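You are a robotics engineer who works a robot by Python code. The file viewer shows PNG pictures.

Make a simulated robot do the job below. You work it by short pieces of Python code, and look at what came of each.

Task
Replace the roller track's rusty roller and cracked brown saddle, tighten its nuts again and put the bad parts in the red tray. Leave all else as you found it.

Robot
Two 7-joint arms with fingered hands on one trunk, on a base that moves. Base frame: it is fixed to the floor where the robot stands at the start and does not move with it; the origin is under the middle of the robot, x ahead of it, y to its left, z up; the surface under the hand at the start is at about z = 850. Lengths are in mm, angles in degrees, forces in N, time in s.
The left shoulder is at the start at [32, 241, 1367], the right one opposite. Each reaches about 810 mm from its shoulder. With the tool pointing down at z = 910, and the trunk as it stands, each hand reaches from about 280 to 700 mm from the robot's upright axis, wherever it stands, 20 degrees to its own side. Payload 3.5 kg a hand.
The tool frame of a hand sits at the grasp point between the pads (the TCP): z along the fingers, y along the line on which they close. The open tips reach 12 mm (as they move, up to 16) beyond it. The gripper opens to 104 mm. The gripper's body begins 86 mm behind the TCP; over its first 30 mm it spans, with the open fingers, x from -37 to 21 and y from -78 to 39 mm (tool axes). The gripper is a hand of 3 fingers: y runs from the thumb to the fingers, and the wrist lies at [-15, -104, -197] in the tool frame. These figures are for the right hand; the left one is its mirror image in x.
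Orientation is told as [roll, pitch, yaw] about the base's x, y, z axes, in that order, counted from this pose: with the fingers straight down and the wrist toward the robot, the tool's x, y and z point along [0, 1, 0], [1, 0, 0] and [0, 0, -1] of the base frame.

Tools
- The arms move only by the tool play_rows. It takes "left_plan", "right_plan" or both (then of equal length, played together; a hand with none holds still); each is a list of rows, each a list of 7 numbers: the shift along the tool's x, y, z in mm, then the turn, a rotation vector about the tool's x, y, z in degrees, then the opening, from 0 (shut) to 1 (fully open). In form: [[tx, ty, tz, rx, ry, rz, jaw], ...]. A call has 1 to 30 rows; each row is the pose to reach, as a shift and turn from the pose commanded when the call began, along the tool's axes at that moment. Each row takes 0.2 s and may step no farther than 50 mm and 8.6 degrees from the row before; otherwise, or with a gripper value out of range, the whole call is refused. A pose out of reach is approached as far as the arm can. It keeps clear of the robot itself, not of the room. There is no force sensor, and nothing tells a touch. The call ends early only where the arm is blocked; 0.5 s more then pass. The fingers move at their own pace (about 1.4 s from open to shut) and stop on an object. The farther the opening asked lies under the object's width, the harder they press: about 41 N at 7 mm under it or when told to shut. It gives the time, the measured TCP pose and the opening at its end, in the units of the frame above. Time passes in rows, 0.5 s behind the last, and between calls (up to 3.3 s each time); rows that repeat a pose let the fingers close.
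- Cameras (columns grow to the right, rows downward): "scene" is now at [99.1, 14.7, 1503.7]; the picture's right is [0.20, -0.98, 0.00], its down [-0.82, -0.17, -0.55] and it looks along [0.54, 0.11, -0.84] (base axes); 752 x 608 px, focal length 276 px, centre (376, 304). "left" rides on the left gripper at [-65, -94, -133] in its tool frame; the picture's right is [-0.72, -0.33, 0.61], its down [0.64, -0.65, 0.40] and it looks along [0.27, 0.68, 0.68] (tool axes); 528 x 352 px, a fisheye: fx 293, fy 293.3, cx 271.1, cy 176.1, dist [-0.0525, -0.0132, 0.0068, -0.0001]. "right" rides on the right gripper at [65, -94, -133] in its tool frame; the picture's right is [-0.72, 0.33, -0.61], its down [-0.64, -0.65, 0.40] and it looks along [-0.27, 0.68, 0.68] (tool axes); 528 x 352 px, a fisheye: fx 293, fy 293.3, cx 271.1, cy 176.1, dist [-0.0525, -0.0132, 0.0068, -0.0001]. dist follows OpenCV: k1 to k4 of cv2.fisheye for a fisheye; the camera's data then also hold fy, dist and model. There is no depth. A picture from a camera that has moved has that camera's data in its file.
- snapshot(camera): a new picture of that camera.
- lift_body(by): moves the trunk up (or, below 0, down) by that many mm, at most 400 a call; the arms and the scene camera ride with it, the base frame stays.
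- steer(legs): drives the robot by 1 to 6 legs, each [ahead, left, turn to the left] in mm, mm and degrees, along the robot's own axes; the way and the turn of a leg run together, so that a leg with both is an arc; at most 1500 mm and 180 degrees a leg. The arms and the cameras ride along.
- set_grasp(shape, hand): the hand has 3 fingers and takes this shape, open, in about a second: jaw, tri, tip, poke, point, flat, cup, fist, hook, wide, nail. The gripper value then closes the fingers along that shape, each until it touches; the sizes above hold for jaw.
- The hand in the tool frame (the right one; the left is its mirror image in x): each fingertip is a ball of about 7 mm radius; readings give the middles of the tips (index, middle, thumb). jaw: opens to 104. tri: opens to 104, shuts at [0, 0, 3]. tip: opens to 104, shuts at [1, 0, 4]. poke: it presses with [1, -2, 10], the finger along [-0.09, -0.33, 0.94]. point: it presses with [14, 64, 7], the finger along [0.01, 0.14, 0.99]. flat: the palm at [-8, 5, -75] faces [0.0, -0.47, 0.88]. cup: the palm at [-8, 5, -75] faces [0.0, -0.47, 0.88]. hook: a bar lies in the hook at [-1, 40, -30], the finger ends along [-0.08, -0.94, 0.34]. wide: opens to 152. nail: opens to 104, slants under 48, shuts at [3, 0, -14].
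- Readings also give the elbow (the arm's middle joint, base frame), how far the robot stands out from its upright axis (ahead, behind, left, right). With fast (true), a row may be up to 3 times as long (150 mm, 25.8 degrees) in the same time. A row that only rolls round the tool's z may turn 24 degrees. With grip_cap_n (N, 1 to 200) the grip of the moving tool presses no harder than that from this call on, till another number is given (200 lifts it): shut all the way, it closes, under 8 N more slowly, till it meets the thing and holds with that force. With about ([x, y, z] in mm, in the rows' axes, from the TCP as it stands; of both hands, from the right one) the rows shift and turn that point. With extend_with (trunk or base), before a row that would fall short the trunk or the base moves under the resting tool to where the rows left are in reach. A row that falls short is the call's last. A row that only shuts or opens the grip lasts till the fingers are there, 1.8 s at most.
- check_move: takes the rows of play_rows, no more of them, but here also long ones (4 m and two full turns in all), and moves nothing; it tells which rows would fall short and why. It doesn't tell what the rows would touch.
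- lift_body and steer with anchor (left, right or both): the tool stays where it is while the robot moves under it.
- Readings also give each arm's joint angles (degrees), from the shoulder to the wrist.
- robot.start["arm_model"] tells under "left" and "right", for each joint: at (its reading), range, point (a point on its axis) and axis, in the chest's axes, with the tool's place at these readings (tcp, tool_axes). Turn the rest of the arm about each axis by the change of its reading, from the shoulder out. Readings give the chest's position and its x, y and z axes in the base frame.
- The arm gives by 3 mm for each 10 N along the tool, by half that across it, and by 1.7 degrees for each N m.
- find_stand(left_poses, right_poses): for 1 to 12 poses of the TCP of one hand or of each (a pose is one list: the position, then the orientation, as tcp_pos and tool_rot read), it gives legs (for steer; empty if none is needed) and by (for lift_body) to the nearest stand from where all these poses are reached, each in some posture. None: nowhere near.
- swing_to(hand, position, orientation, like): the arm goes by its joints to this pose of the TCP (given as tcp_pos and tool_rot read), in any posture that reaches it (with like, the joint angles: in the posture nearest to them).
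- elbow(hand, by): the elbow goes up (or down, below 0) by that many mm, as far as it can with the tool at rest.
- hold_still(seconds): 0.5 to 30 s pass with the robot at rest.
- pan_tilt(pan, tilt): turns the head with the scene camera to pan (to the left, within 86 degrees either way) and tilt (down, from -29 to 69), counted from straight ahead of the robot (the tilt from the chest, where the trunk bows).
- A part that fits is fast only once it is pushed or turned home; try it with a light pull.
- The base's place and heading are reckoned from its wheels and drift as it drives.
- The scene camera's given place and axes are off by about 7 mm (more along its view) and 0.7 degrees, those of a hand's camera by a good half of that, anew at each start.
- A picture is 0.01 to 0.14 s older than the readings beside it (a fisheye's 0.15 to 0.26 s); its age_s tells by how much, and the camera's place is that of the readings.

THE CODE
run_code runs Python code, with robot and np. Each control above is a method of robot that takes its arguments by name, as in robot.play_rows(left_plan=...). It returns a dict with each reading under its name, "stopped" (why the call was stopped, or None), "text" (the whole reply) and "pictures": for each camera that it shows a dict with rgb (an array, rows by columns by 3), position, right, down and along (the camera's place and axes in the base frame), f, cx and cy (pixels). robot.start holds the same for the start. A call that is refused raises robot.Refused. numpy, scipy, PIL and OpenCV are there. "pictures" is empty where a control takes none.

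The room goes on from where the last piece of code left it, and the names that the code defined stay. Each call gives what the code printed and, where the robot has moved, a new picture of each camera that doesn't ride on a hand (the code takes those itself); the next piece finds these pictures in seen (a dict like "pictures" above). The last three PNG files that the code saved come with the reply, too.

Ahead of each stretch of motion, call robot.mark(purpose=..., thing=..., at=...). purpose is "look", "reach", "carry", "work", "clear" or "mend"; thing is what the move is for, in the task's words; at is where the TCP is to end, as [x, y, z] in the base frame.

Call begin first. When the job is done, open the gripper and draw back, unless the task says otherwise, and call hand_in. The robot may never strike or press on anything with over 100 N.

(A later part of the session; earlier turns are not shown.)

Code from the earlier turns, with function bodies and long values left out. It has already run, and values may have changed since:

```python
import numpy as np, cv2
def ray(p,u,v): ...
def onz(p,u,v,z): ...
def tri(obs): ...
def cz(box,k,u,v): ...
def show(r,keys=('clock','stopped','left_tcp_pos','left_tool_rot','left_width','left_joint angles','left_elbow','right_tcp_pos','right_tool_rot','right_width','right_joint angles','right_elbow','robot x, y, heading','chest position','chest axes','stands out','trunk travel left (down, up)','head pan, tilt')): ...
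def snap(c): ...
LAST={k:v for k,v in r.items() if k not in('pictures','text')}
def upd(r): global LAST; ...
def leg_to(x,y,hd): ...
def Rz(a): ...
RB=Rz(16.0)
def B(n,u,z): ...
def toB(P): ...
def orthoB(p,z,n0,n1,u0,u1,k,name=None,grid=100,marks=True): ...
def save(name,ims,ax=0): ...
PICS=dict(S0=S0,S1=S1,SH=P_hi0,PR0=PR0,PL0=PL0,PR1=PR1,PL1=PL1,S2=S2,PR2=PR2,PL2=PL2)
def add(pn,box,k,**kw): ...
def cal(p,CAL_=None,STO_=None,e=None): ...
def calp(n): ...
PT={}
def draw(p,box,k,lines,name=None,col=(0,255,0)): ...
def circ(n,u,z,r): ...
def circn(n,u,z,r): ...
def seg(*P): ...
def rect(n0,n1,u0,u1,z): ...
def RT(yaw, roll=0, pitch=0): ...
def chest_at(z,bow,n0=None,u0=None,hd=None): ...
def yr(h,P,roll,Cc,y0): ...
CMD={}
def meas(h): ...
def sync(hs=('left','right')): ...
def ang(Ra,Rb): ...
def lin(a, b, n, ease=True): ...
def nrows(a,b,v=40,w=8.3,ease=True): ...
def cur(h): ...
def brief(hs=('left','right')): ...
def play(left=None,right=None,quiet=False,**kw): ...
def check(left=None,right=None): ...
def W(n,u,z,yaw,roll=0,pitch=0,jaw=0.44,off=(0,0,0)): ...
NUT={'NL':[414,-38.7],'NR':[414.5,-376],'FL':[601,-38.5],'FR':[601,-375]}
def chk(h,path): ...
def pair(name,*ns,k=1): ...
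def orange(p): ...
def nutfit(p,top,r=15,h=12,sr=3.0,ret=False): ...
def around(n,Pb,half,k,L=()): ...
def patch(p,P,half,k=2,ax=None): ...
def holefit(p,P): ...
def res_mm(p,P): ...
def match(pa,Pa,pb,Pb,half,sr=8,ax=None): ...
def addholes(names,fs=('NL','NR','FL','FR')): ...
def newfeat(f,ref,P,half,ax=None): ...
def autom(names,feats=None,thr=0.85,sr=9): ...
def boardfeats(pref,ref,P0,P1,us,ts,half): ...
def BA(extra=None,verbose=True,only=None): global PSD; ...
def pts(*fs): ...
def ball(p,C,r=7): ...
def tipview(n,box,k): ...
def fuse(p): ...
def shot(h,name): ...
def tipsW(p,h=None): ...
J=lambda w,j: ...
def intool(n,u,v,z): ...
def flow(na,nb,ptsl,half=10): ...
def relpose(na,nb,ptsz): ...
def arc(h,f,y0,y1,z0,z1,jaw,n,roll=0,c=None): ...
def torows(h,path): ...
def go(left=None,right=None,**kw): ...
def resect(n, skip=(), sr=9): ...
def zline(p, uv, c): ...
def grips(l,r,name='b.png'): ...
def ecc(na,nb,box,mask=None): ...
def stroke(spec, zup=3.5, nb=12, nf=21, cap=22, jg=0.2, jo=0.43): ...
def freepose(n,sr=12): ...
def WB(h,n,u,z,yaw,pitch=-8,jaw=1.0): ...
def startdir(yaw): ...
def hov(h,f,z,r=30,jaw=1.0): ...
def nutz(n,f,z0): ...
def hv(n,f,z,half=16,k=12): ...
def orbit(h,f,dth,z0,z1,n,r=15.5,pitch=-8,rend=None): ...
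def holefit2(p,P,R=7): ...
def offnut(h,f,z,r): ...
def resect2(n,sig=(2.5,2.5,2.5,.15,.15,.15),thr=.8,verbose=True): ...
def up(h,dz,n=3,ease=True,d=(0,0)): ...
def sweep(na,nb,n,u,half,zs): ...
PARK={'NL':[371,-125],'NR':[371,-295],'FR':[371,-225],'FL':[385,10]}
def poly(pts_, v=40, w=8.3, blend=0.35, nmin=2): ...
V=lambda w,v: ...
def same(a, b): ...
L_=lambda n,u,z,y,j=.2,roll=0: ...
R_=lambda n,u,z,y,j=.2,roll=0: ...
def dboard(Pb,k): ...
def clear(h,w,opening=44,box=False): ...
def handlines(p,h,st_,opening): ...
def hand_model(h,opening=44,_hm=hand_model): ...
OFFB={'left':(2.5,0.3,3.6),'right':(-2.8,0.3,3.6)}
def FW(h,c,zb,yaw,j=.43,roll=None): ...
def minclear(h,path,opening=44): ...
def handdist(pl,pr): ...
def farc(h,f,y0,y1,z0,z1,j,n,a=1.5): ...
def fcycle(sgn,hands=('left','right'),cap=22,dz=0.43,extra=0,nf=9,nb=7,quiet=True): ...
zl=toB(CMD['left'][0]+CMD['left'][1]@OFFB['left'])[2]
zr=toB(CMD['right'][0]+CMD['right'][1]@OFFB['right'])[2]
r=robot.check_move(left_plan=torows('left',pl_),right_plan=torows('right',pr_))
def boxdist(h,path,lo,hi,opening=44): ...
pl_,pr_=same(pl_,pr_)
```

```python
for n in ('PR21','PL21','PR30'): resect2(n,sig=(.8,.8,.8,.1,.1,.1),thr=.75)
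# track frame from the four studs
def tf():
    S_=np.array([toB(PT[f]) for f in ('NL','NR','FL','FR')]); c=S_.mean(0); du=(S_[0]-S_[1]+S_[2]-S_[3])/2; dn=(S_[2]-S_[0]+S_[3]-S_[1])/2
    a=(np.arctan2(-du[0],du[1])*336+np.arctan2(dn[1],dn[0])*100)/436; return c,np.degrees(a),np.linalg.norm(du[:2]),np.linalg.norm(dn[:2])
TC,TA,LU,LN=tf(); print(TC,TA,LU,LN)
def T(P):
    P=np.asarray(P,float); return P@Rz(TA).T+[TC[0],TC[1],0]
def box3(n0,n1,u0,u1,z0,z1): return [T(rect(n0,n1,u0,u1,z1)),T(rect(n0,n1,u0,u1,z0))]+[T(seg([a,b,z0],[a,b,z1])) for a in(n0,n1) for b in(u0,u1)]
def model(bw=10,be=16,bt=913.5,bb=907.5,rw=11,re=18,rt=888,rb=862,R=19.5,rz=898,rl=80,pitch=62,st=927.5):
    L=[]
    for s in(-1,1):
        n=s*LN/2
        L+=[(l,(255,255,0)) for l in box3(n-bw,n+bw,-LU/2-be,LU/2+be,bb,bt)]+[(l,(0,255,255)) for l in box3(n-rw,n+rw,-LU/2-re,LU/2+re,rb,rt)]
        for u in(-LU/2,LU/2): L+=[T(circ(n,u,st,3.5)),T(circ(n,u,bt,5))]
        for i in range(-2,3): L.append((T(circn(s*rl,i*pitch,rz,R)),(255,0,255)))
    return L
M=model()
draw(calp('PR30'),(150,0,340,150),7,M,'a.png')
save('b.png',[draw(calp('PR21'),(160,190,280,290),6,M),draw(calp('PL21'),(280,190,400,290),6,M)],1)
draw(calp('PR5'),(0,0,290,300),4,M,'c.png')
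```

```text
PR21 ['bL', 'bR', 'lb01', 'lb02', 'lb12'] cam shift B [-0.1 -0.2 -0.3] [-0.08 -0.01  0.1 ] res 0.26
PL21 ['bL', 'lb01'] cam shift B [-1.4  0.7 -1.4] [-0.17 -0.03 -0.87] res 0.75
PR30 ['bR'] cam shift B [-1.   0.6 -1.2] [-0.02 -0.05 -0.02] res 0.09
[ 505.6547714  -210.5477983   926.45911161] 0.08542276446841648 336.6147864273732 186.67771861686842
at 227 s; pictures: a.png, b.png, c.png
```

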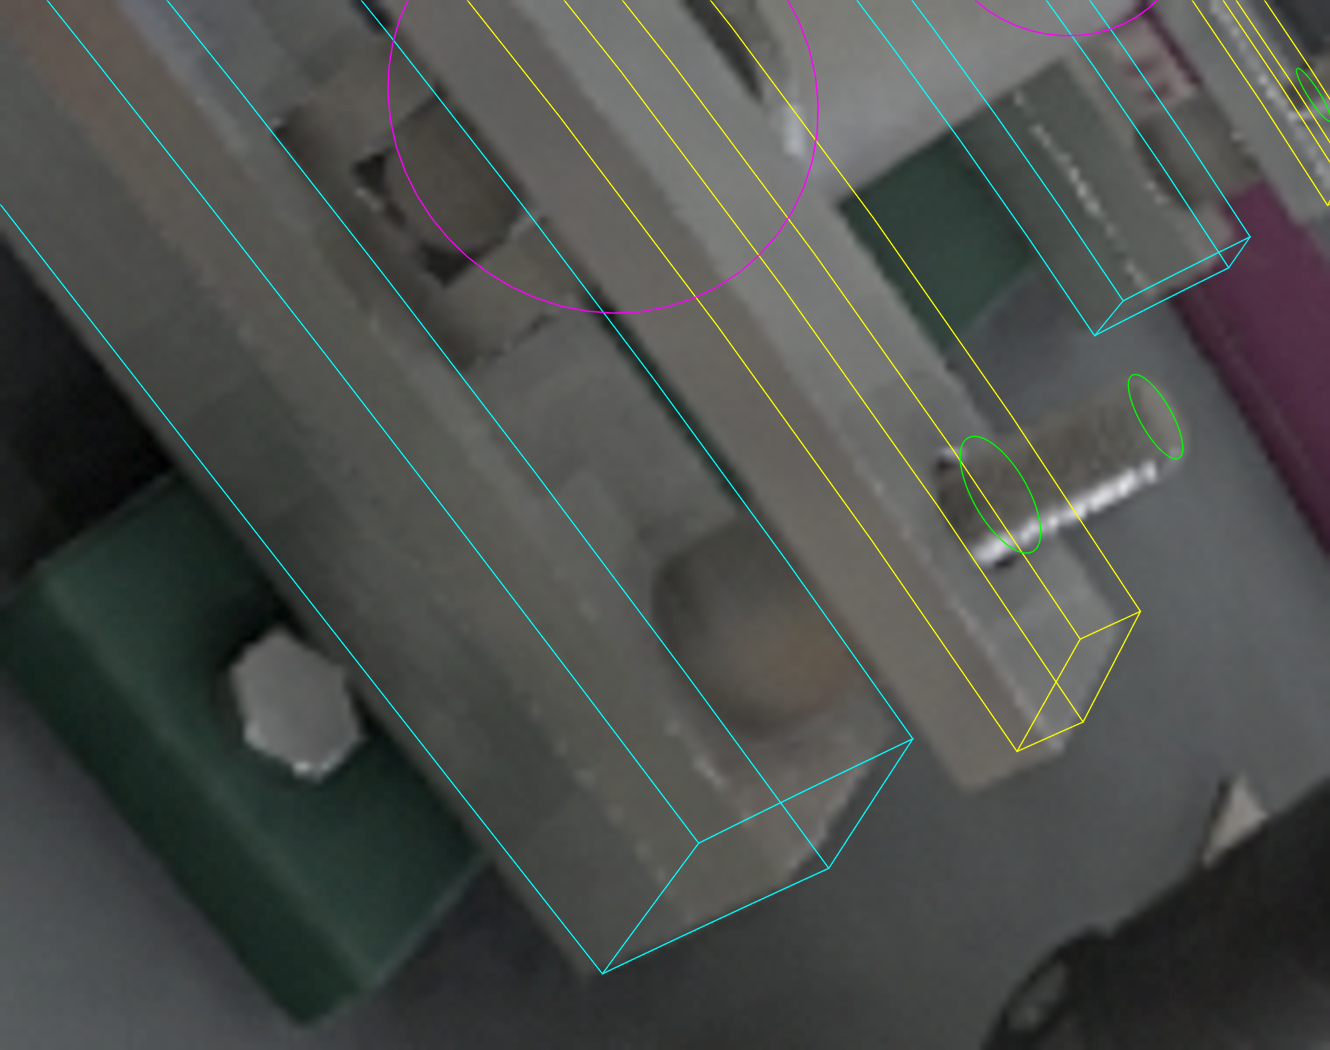

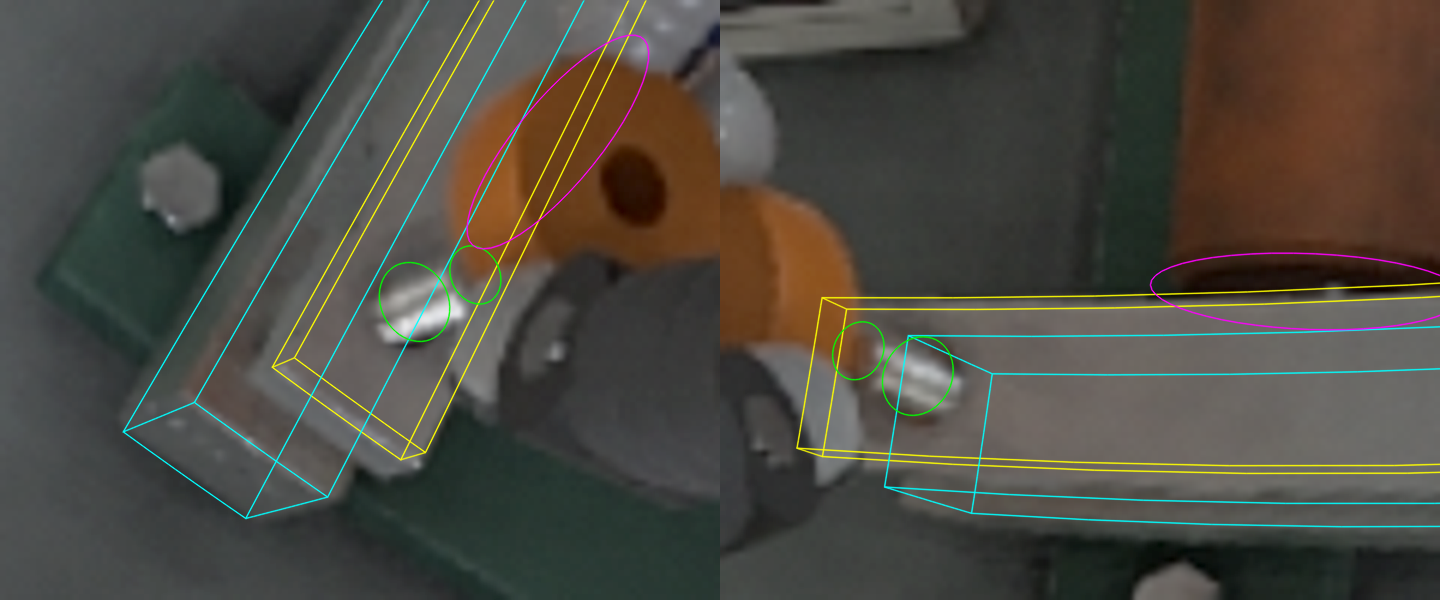

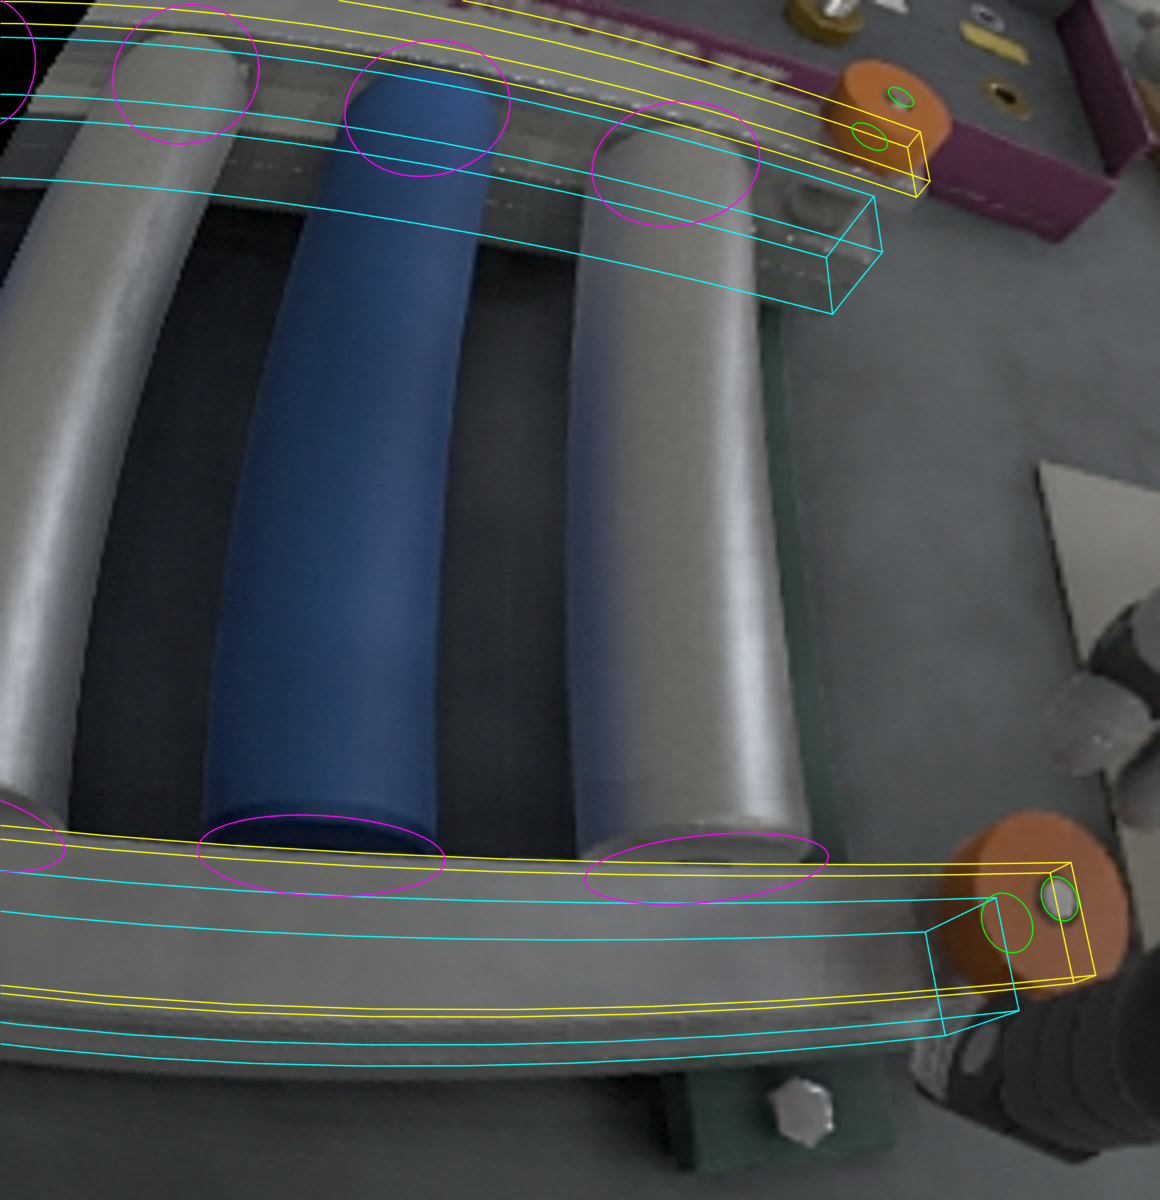

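```python
draw(PICS['PL8'],(100,0,480,200),3,[],'a.png'); draw(PICS['PL5'],(100,0,480,200),3,[],'b.png')
save('c.png',[draw(PICS['PL22'],(340,0,528,300),3,[]),draw(PICS['PR7'],(0,0,200,300),3,[])],1)
```

```text
at 227 s; pictures: a.png, b.png, c.png
```

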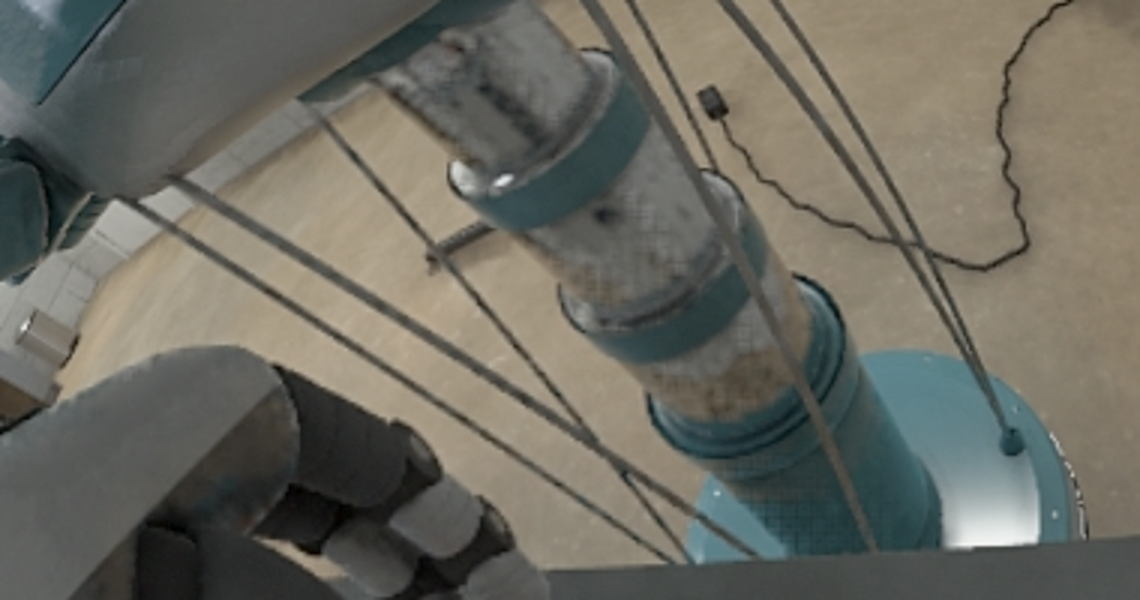

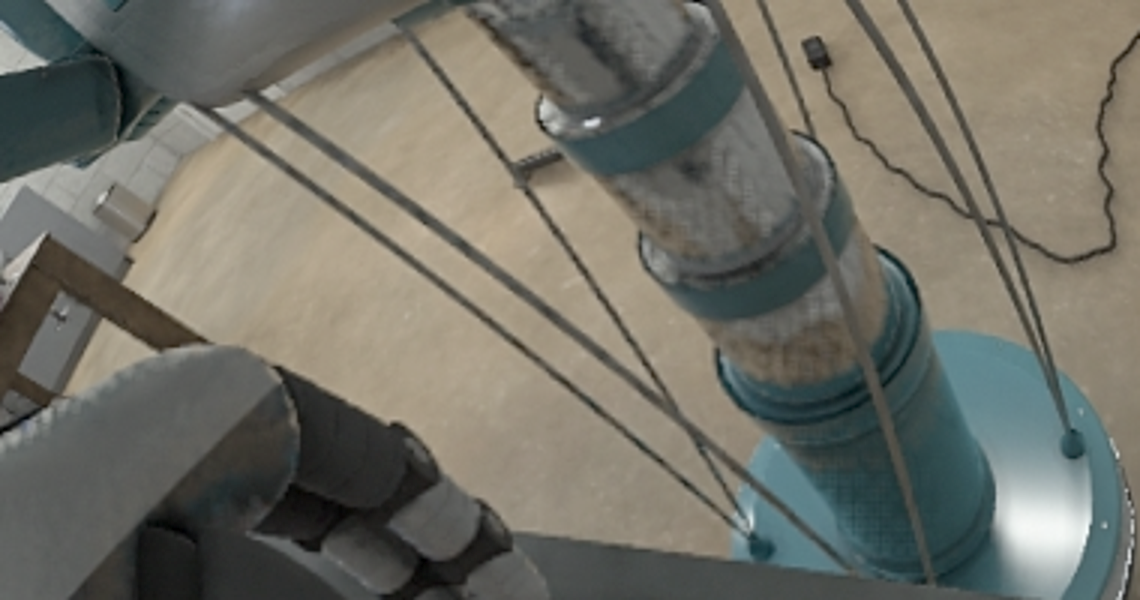

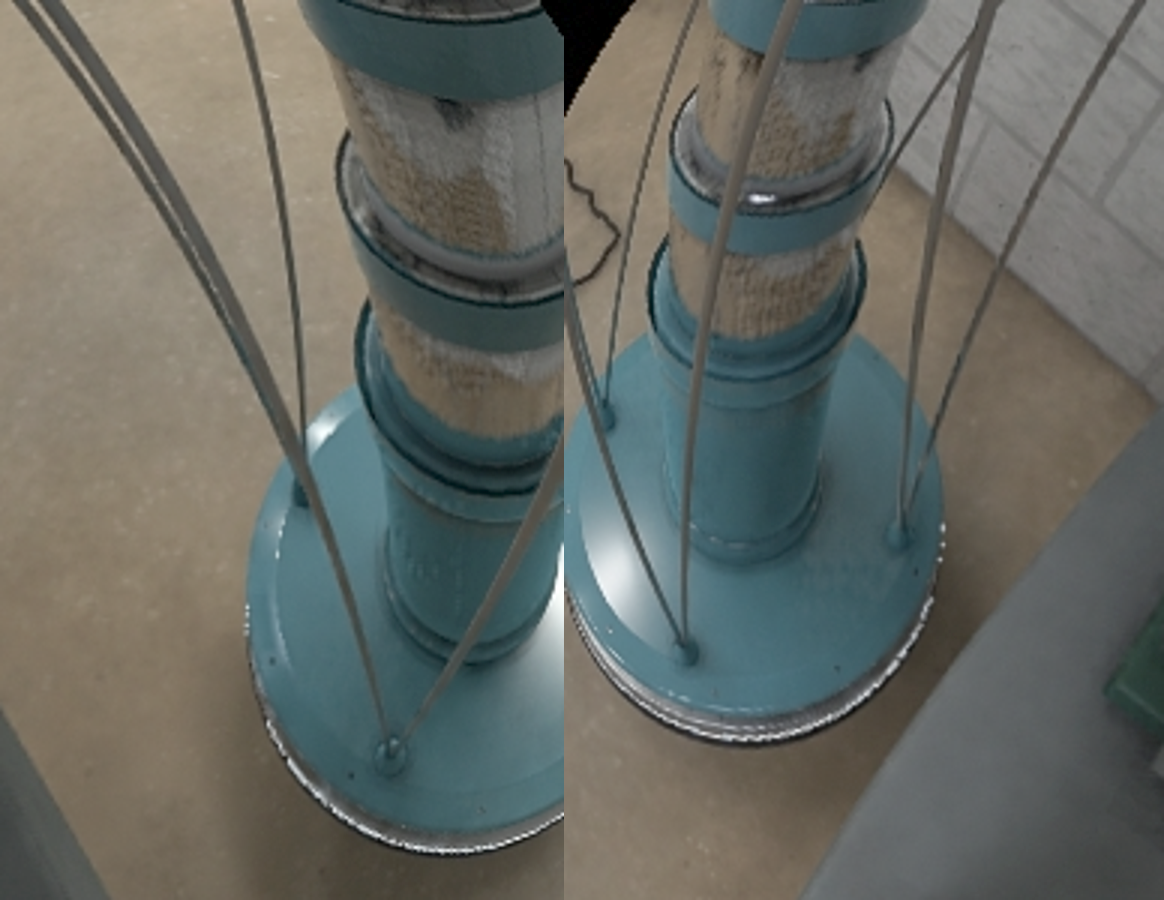

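```python
c22=lambda u,v:(cal(PICS['PL22']),*cz((340,0),3,u,v)); c7=lambda u,v:(cal(PICS['PR7']),*cz((0,0),3,u-564,v)); c8=lambda u,v:(cal(PICS['PL8']),*cz((100,0),3,u,v)); c5=lambda u,v:(cal(PICS['PL5']),*cz((100,0),3,u,v))
base0=B(60.3,-206.7,0)
def toR(P): return (Rz(15.7).T@(np.asarray(P)-base0)).round()
X,e=tri([c22(390,755),c7(684,655)]); print('front anchor',toR(X),e)
def plane(a,b):
    n=np.cross(ray(*a),ray(*b)); n/=np.linalg.norm(n); return n,n@a[0]['position']
def line_at(pl,z):
    A=np.array([p[0][:2] for p in pl]); b=np.array([p[1]-p[0][2]*z for p in pl]); s=np.linalg.lstsq(A,b,rcond=None); return toR([*s[0],z]),s[1]
FRs=[plane(c22(385,730),c22(55,5)),plane(c7(680,640),c7(570,305)),plane(c8(755,552),c8(178,181))]
FLs=[plane(c22(402,735),c22(560,455)),plane(c7(685,630),c7(793,3)),plane(c8(873,545),c8(591,2))]
for z in (300,850,1000,1100): print(z,line_at(FRs,z),line_at(FLs,z))
# chest bottom corner, where the front-right stay meets it
for z in (1000,1030,1060,1100): print(z,toR(onz(*c8(175,180),z)) if True else 0)
p=cal(PICS['PL8']); print(toR(p['position']),[toR(p['position']+ray(*c8(u,v))*d) for u,v in ((175,180),(110,195),(300,95),(40,100)) for d in (350,450,550)])
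```

```text
front anchor [  26.  -53. -237.] [[7.7, -22.7], [18.8, 5.7]]
300 (array([  43., -148.,  300.]), array([1636.9623643])) (array([-74.,  -3., 300.]), array([861.43848403]))
850 (array([  66., -182.,  850.]), array([653.9536433])) (array([-70.,  67., 850.]), array([701.96406514]))
1000 (array([  72., -191., 1000.]), array([462.78596723])) (array([ -69.,   86., 1000.]), array([661.30164702]))
1100 (array([  76., -197., 1100.]), array([353.65647162])) (array([ -68.,   99., 1100.]), array([634.8673219]))
1000 [ 191.   13. 1000.]
1030 [ 279.  141. 1030.]
1060 [ 368.  269. 1060.]
1100 [ 486.  439. 1100.]
[ 377.  282. 1063.] [array([181.,  -1., 997.]), array([125., -81., 978.]), array([  69., -162.,  959.]), array([ 195.,  -14., 1015.]), array([ 143.,  -98., 1001.]), array([  91., -182.,  987.]), array([140.,  37., 980.]), array([ 73., -32., 956.]), array([   5., -102.,  933.]), array([ 181.,   -9., 1063.]), array([ 125.,  -91., 1064.]), array([  69., -174., 1064.])]
at 227 s; pictures: none, as the robot has not moved
```

```python
for a in ((899,535),(684,655),(604,415)):
    for b in ((390,755),(300,492)):
        X,e=tri([c22(*b),c7(*a)]); print(a,b,toR(X),e)
for z in (100,150,200): print(z,toR(onz(*c22(390,755),z)),toR(onz(*c22(300,492),z)),toR(onz(*c7(899,535),z)),toR(onz(*c7(684,655),z)),toR(onz(*c7(604,415),z)),toR(onz(*c8(1012,440),z)),toR(onz(*c5(762,545),z)))
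```

```text
(899, 535) (390, 755) [163.  74. 278.] [[0.0, -0.0], [0.0, 0.0]]
(899, 535) (300, 492) [172. -38. 544.] [[-13.6, 13.4], [-10.6, -13.3]]
(684, 655) (390, 755) [  26.  -53. -237.] [[7.7, -22.7], [18.8, 5.7]]
(684, 655) (300, 492) [  77. -168.  274.] [[0.1, -0.2], [0.1, 0.1]]
(604, 415) (390, 755) [ 84. -18. 506.] [[-1.1, -89.7], [64.6, 1.3]]
(604, 415) (300, 492) [  54. -106.  506.] [[9.5, -40.0], [29.1, 18.6]]
100 [145.  48. 100.] [  40. -250.  100.] [135. 152. 100.] [  30. -145.  100.] [-267.  -30.  100.] [-179.  146.  100.] [  11. -260.  100.]
150 [150.  55. 150.] [  51. -226.  150.] [143. 130. 150.] [  43. -151.  150.] [-238.  -43.  150.] [-150.  153.  150.] [  29. -232.  150.]
200 [155.  62. 200.] [  62. -203.  200.] [151. 108. 200.] [  57. -158.  200.] [-209.  -55.  200.] [-121.  160.  200.] [  47. -204.  200.]
at 227 s; pictures: none, as the robot has not moved
```

```python
FRs=[plane(c22(385,730),c22(55,5)),plane(c7(902,510),c7(985,3)),plane(c8(755,552),c8(178,181))]
FLs=[plane(c22(402,735),c22(560,455)),plane(c7(912,505),c7(1138,3)),plane(c8(873,545),c8(591,2))]
for z in (278,850,950,1000,1100): print(z,line_at(FRs,z),line_at(FLs,z))
draw(PICS['PL3'],(100,0,480,200),3,[],'a.png'); draw(PICS['PL4'],(100,0,480,200),3,[],'b.png')
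```

```text
278 (array([162.,  79., 278.]), array([14.65154469])) (array([165.,  77., 278.]), array([48.34063504]))
850 (array([143., -36., 850.]), array([2.61830498])) (array([118., 133., 850.]), array([4.63064586]))
950 (array([139., -56., 950.]), array([1.51738357])) (array([110., 142., 950.]), array([1.72287731]))
1000 (array([ 138.,  -66., 1000.]), array([1.0788416])) (array([ 105.,  147., 1000.]), array([0.79732316]))
1100 (array([ 134.,  -87., 1100.]), array([0.42559512])) (array([  97.,  157., 1100.]), array([0.00287513]))
at 227 s; pictures: a.png, b.png
```

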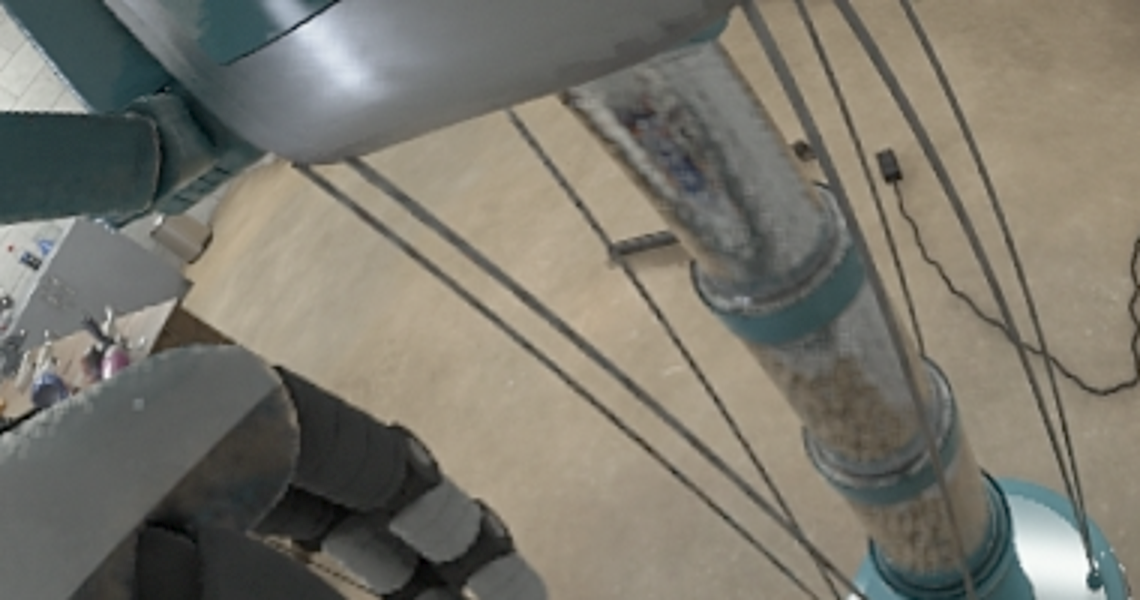

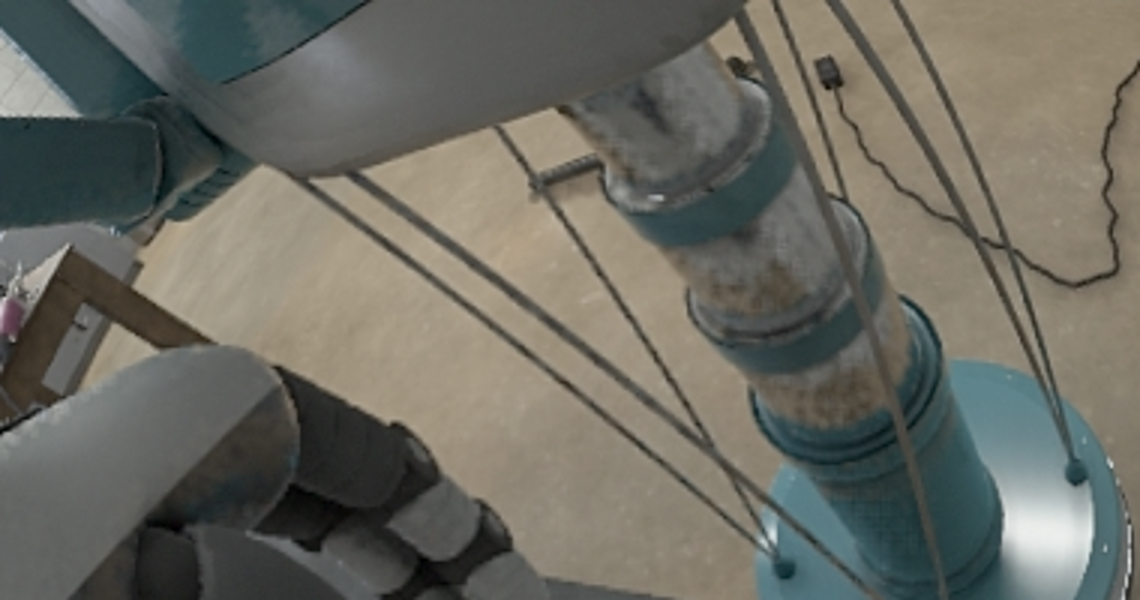

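```python
def BW(h,n,u,z,roll=0,yaw=0,j=.34): return W(n,u,z,yaw,roll,jaw=j,off=OFFB[h])
for roll in (0,10):
  for n,u in ((362,5),(448,5),(448,-10)):
    print(roll,n,u,end=': '); chk('right',[BW('right',400,-400,950,roll),BW('right',420,-200,950,roll),BW('right',n,-60,950,roll),BW('right',n,u,950,roll),BW('right',n,u,856,roll)])
for n in (362,448):
    chk('left',[BW('left',400,-100,950,0,-45),BW('left',420,100,950,13),BW('left',n,342,950,13),BW('left',n,342,856,13)])
draw(PICS['PL25'],(240,25,290,75),16,[],'a.png')
S=calp('PL25')
```

```text
0 362 5: right hand would fall short: row 3, 4, 5 (row 3: the arm would meet the other arm; short by 145.0 mm and 0.0 degrees; no clear posture reaches the last pose from here; it does with the base -71.0 mm ahead and 71.0 to the left and the trunk moved by -300.0; with extend_with the robot looks for a place from which the rows are in r
0 448 5: right hand would fall short: row 3, 4, 5 (row 3: the arm would meet the other arm; short by 139.0 mm and 0.0 degrees; no clear posture reaches the last pose from here; it does with the base 0.0 mm ahead and 100.0 to the left and the trunk moved by -150.0; with extend_with the robot looks for a place from which the rows are in re
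0 448 -10: right hand would fall short: row 3, 4, 5 (row 3: the arm would meet the other arm; short by 139.0 mm and 0.0 degrees; no clear posture reaches the last pose from here; it does with the base 0.0 mm ahead and 100.0 to the left and the trunk moved by -150.0; it does with the tool turned by [14.0, 26.0, 0.0] degrees about the base a
10 362 5: right hand would fall short: row 3, 4, 5 (row 3: the arm would meet the other arm; short by 107.0 mm and 0.0 degrees; no clear posture reaches the last pose from here; it does with the base -71.0 mm ahead and 71.0 to the left and the trunk moved by -300.0; with extend_with the robot looks for a place from which the rows are in r
10 448 5: right hand would fall short: row 3, 4, 5 (row 3: the arm would meet the other arm; short by 100.0 mm and 0.0 degrees; no clear posture reaches the last pose from here; it does with the base 0.0 mm ahead and 100.0 to the left and the trunk moved by -150.0; with extend_with the robot looks for a place from which the rows are in re
10 448 -10: right hand would fall short: row 3, 4, 5 (row 3: the arm would meet the other arm; short by 100.0 mm and 0.0 degrees; the last pose is in reach with the trunk moved by -250.0 mm; with extend_with the robot looks for a place from which the rows are in reach)
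every row is in reach
every row is in reach
at 227 s; pictures: scene, a.png
```

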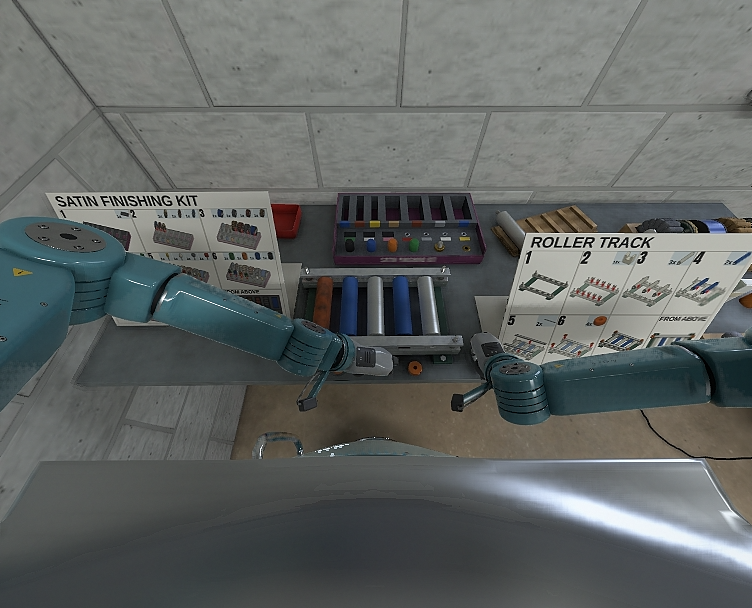

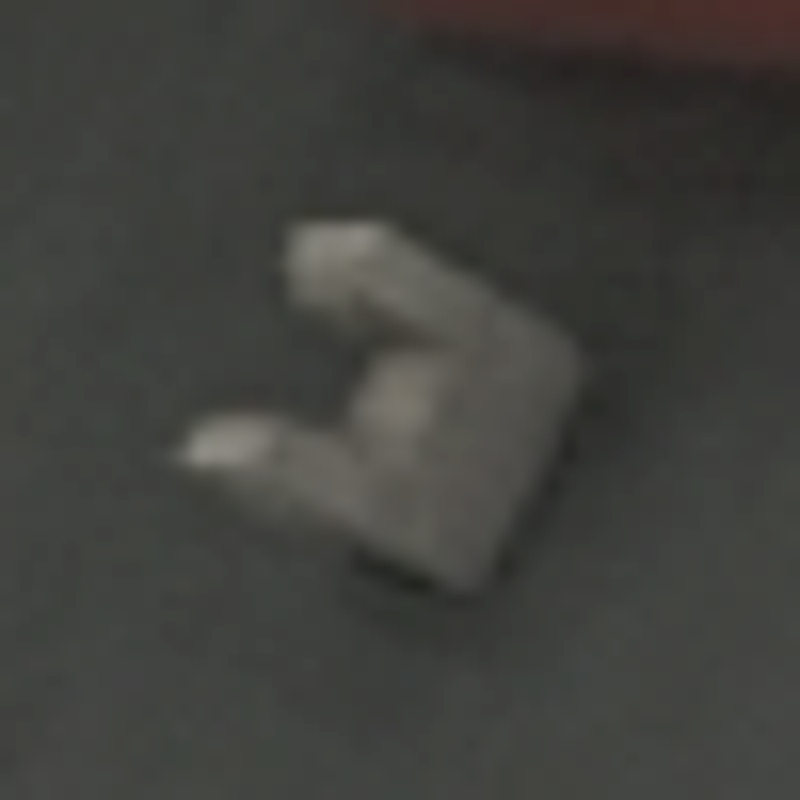

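```python
def chk2(pl,pr):
    r=robot.check_move(left_plan=torows('left',pl),right_plan=torows('right',pr)); print(' | '.join(l[:260] for l in r['text'].split('\n') if 'fingertips' not in l))
for roll in (0,10):
  for n,u in ((362,5),(448,5)):
    us=[(400,-379,950),(420,-200,950),(n,-100,950),(n,-50,950),(n,u,950),(n,u,900),(n,u,856)]
    print(roll,n,u,end=': '); chk2([BW('left',400,-150,950,0,-60)]+[BW('left',a,b+336,c,13) for a,b,c in us],[BW('right',400,-420,950)]+[BW('right',a,b,c,roll) for a,b,c in us])
resect2('PL25',sig=(1.5,1.5,1.5,.15,.15,.15))
S=calp('PL25'); k=lambda u,v,z:toB(onz(S,*cz((240,25),16,u,v),z)).round(1)
print('base corners',k(583,365,851),k(478,595,851),k(370,545,851))
for z in (875,880,885): print(z,k(388,224,z),k(290,228,z),k(275,418,z),k(180,458,z))
```

```text
0 362 5: right hand would fall short: row 6, 7, 8 (row 6: the arm would meet the robot's body; short by 26.0 mm and 0.0 degrees; no clear posture reaches the last pose from here; it does with the base -71.0 mm ahead and 71.0 to the left and the trunk moved by -300.0; w
0 448 5: right hand would fall short: row 6, 7, 8 (row 6: joint 2 at its end (1 is at the shoulder); short by 16.0 mm and 0.0 degrees; no clear posture reaches the last pose from here; it does with the base 0.0 mm ahead and 100.0 to the left and the trunk moved by -150
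10 362 5: right hand would fall short: row 4, 5, 7, 8 (row 4: the arm would meet the robot's body; short by 27.0 mm and 0.0 degrees; no clear posture reaches the last pose from here; it does with the base -71.0 mm ahead and 71.0 to the left and the trunk moved by -300.0
10 448 5: right hand would fall short: row 8 (row 8: the arm would meet the robot's body; short by 33.0 mm and 0.0 degrees; no clear posture reaches the last pose from here; it does with the base 0.0 mm ahead and 100.0 to the left and the trunk moved by -150.0; with ext
PL25 no landmarks
base corners [740.7 223.9 851. ] [716.4 219.3 851. ] [718.2 244.  851. ]
875 [742.4 223.8 875. ] [740.7 242.9 875. ] [721.7 224.  875. ] [715.9 238.3 875. ]
880 [740.3 212.6 880. ] [738.7 231.  880. ] [720.3 212.7 880. ] [714.6 226.5 880. ]
885 [738.3 201.3 885. ] [736.6 219.2 885. ] [718.8 201.4 885. ] [713.3 214.8 885. ]
at 227 s; pictures: scene
```

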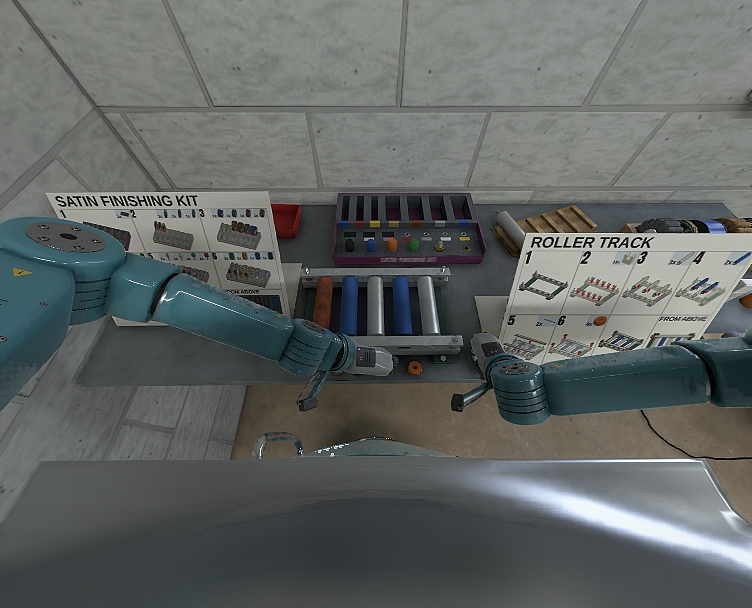

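```python
GU={'left':-38.7,'right':-382.6}
robot.mark(purpose='clear',thing='far nuts',at=B(374,-443,950).round().tolist())
go([J(cur('left'),.39)],[J(cur('right'),.39)],quiet=True)
pl_=poly([cur('left'),FW('left',PARK['FL'],950,-90,.39),BW('left',412.2,GU['left'],965,0,0,.36),BW('left',412.2,GU['left'],945,0,0,.36)])
pr_=poly([cur('right'),FW('right',PARK['FR'],950,0,.39),BW('right',412.7,GU['right'],965,0,0,.36),BW('right',412.7,GU['right'],945,0,0,.36)])
pl_,pr_=same(pl_,pr_); print(len(pl_),minclear('left',pl_,40),minclear('right',pr_,40),handdist(pl_,pr_).min())
robot.mark(purpose='reach',thing='near hold-down bar',at=BW('right',412.7,GU['right'],908)[0].round().tolist())
go(pl_,pr_)
shot('left','PL31'); shot('right','PR31'); shot('scene','S31')
for n in ('PL31','PR31'): resect2(n,sig=(.7,.7,.7,.08,.08,.08))
resect('S31')
M=model(bw=11,be=16,bt=911.5,bb=903.5,rw=12,re=16.5,rt=886,rb=861,R=18.7,rz=896.5,rl=77,pitch=61,st=926.5)
save('a.png',[draw(calp('PL31'),(220,100,480,352),3,M),draw(calp('PR31'),(60,100,320,352),3,M)],1)
```

```text
16 (15, (75.9, [12.0, 40.0, -18.0])) (4, (7.9, [-11.0, 28.0, 4.0])) 94.0
t 231.7
  left B [411.8 -41.7 948.8] rot [-0.1 -0.2 -0.2] err [-0.1 -0.5  0.2] [-0.1 -0.2 -0.2] w 38.1 tips [[-5.8, 25.8, 3.9], [11.9, 26.5, 4.3], [-1.4, -25.9, 3.2]]
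  right B [ 411.8 -380.2  948.5] rot [-0.3 -0.1  0.2] err [-0.6 -0.4 -0.1] [-0.3 -0.1  0.2] w 38.4 tips [[5.7, 25.7, 3.7], [-11.0, 26.1, 3.3], [0.8, -26.9, 3.7]]
PL31 ['bL', 'lb02'] cam shift B [-0.8  0.3  0.4] [-0.02 -0.02  0.01] res 0.11
PR31 ['kg', 'bR'] cam shift B [ 0.2  0.2 -0.1] [-0.02  0.01  0.04] res 0.16
S31 ['ky', 'kw', 'kg', 'kp', 'lb01', 'lb02', 'lb12', 'rb01', 'rb02', 'rb11', 'rb12', 'rb21', 'rb22'] [-0.05 -0.01  0.06  0.01 -0.01  0.  ] res 0.18
at 232 s; pictures: scene, a.png
```

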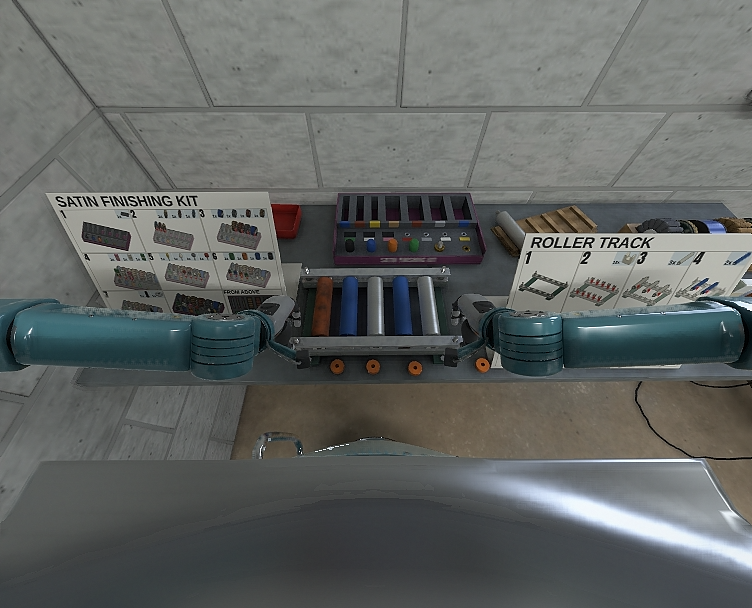

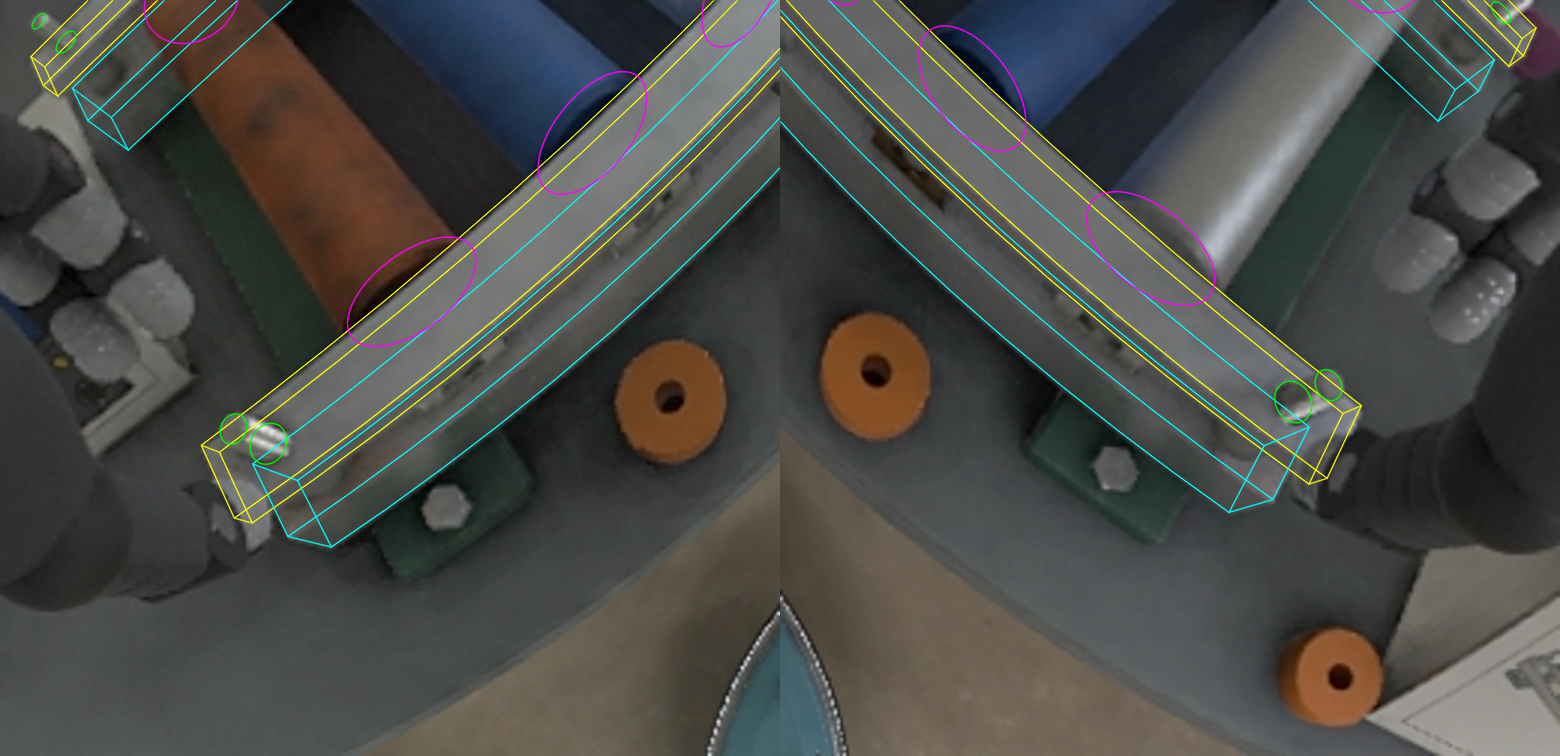

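```python
def parkfit(n,f,z=865):
    p=calp(n); o=nutfit(p,B(*PARK[f],z),14.6,14,sr=4)
    uv=holefit2(p,B(*PARK[f],z))
    return (toB(onz(p,*o[0],z)).round(1)[:2] if o else None, toB(onz(p,*uv,z)).round(1)[:2] if uv is not None else None)
for f in PARK: print(f,PARK[f],[parkfit(n,f) for n in ('S31',)+(('PL31',) if f in('NL','FL') else ('PR31',))])
a=orthoB(calp('PL31'),911.5,385,440,-110,-10,7,grid=10,marks=False); b=orthoB(calp('PR31'),911.5,385,440,-410,-310,7,grid=10,marks=False)
c=orthoB(calp('PL31'),851,330,405,-160,-20,5,grid=10,marks=False); d=orthoB(calp('PR31'),851,330,405,-410,-270,5,grid=10,marks=False)
g=lambda i:(255*(i/255.)**0.7).astype(np.uint8)
save('a.png',[g(np.concatenate([a,b],1)),g(np.concatenate([c,d],1))])
```

```text
NL [371, -125] [(array([ 374.9, -124.8]), array([ 374. , -125.4])), (array([ 373.9, -125.2]), array([ 373.7, -124.9]))]
NR [371, -295] [(array([ 369.7, -297.7]), array([ 368.7, -297.1])), (array([ 368.7, -296.5]), array([ 368.3, -296.6]))]
FR [374, -443] [(array([ 375.7, -448.8]), array([ 374.8, -447.1])), (array([ 374.3, -447.9]), array([ 374.1, -446.8]))]
FL [371, -205] [(array([ 373.7, -204.5]), array([ 372.2, -204.8])), (array([ 372.9, -204.9]), array([ 372.6, -203.8]))]
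at 232 s; pictures: a.png
```

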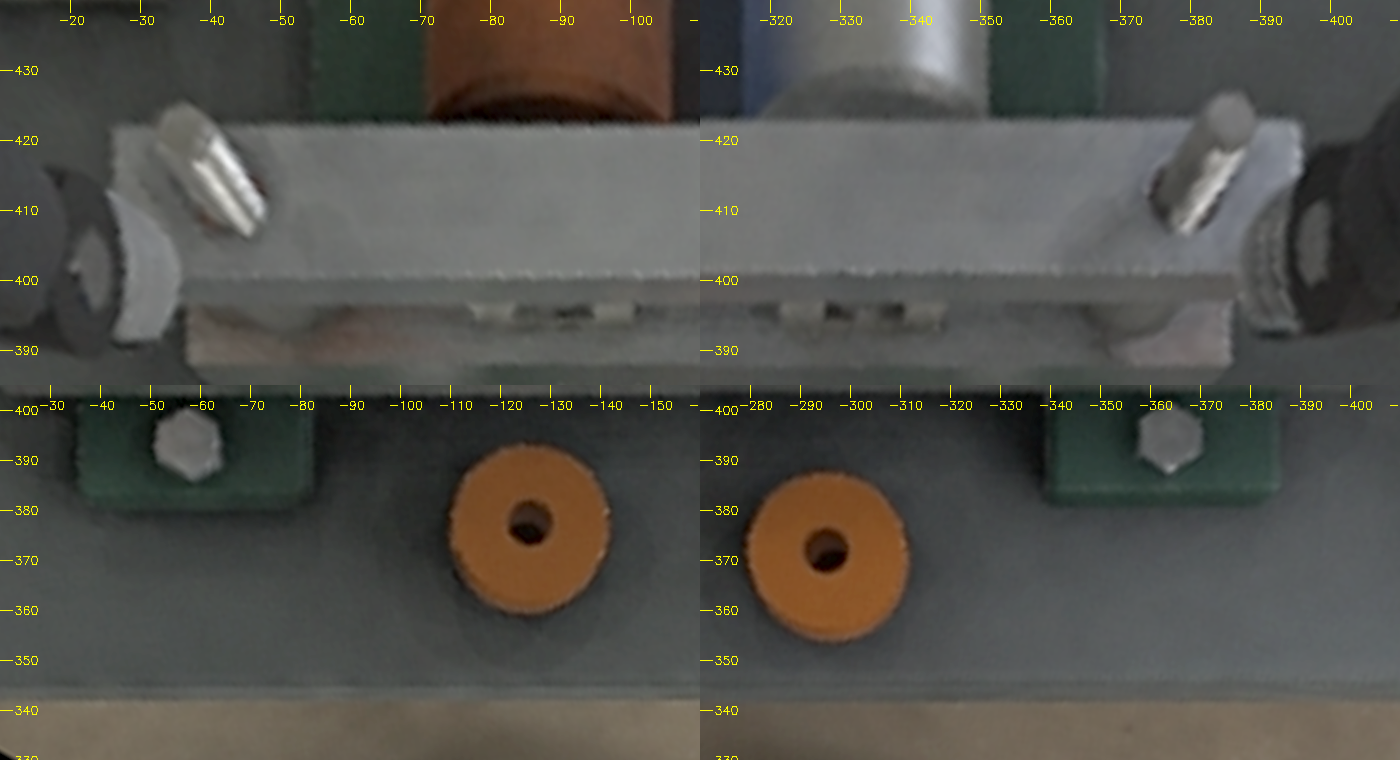

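```python
PARK.update(NL=[373.8,-125],NR=[368.5,-296.6],FR=[374.2,-447.3],FL=[372.7,-204.4])
print(LAST['left_joint angles'],LAST['right_joint angles'],toB(LAST['left_elbow']),toB(LAST['right_elbow']))
S=calp('S31')
print('wall/floor line',[toB(onz(S,u,v,0)).round() for u,v in ((245,386),(233,455))],'bench left end',[toB(onz(S,u,v,851)).round() for u,v in ((76,384),(104,325))])
r=upd(robot.elbow(hand='left',by=-170)); print(r['stopped'],LAST['left_joint angles'],toB(LAST['left_elbow'])); brief()
```

```text
[62.5, 49.6, -102.0, 134.1, 13.3, -82.3, 96.2] [63.3, 50.9, -102.3, 134.0, 13.7, -80.8, 95.2] [ 286.11013923  246.79788943 1210.1       ] [ 280.26771694 -666.054057   1215.2       ]
wall/floor line [array([560., 468.,   0.]), array([243., 448.,   0.])] bench left end [array([341., 440., 851.]), array([484., 451., 851.])]
None [0.8, 26.0, -31.2, 134.3, -2.0, -88.4, 39.7] [ 117.12216503  153.0454784  1045.3       ]
  left B [411.7 -42.  949.2] rot [ 0.  -0.1 -0.3] err [-0.2 -0.8  0.6] [-0.  -0.1 -0.3] w 38.1 tips [[-5.8, 25.8, 3.9], [11.9, 26.5, 4.3], [0.1, -27.9, 3.0]]
  right B [ 411.5 -380.5  948.6] rot [-0.3 -0.1  0.2] err [-0.9 -0.7  0. ] [-0.3 -0.1  0.2] w 38.4 tips [[5.7, 25.7, 3.7], [-11.0, 26.1, 3.3], [0.8, -26.9, 3.7]]
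at 234 s; pictures: scene
```

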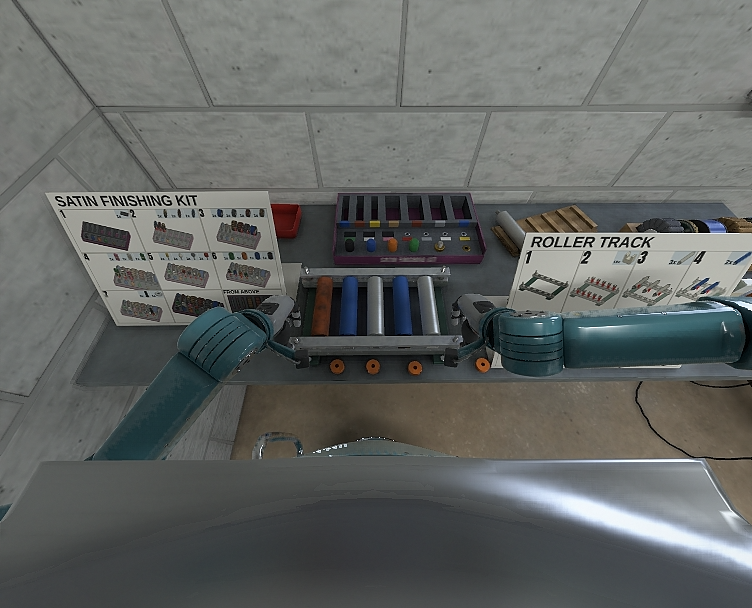

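```python
GU={'left':-42.8,'right':-378.3}
a=BW('left',411.6,GU['left'],907.7,j=.35); b=BW('right',412.3,GU['right'],907.7,j=.35)
go(lin(cur('left'),a,4),lin(cur('right'),b,4),quiet=True)
shot('left','PL32'); shot('right','PR32')
go([J(a,.1)],[J(b,.1)],grip_cap_n=25)
shot('left','PL33'); shot('right','PR33'); grips('PL32','PR32','a.png'); grips('PL33','PR33')
```

```text
t 236.2
  left B [410.3 -45.9 911.2] rot [-0.  -0.2 -0.3] err [-1.  -0.6 -0.1] [-0.  -0.2 -0.3] w 15.9 tips [[-4.7, 14.4, 4.0], [11.2, 15.1, 5.0], [0.0, -16.1, 3.6]]
  right B [ 412.9 -375.5  911.7] rot [-0.3  0.   0.3] err [0.9 0.  0.4] [-0.3 -0.   0.3] w 19.9 tips [[4.8, 15.0, 4.0], [-10.7, 15.4, 3.0], [0.1, -14.8, 2.9]]
at 236 s; pictures: scene, a.png, b.png
```

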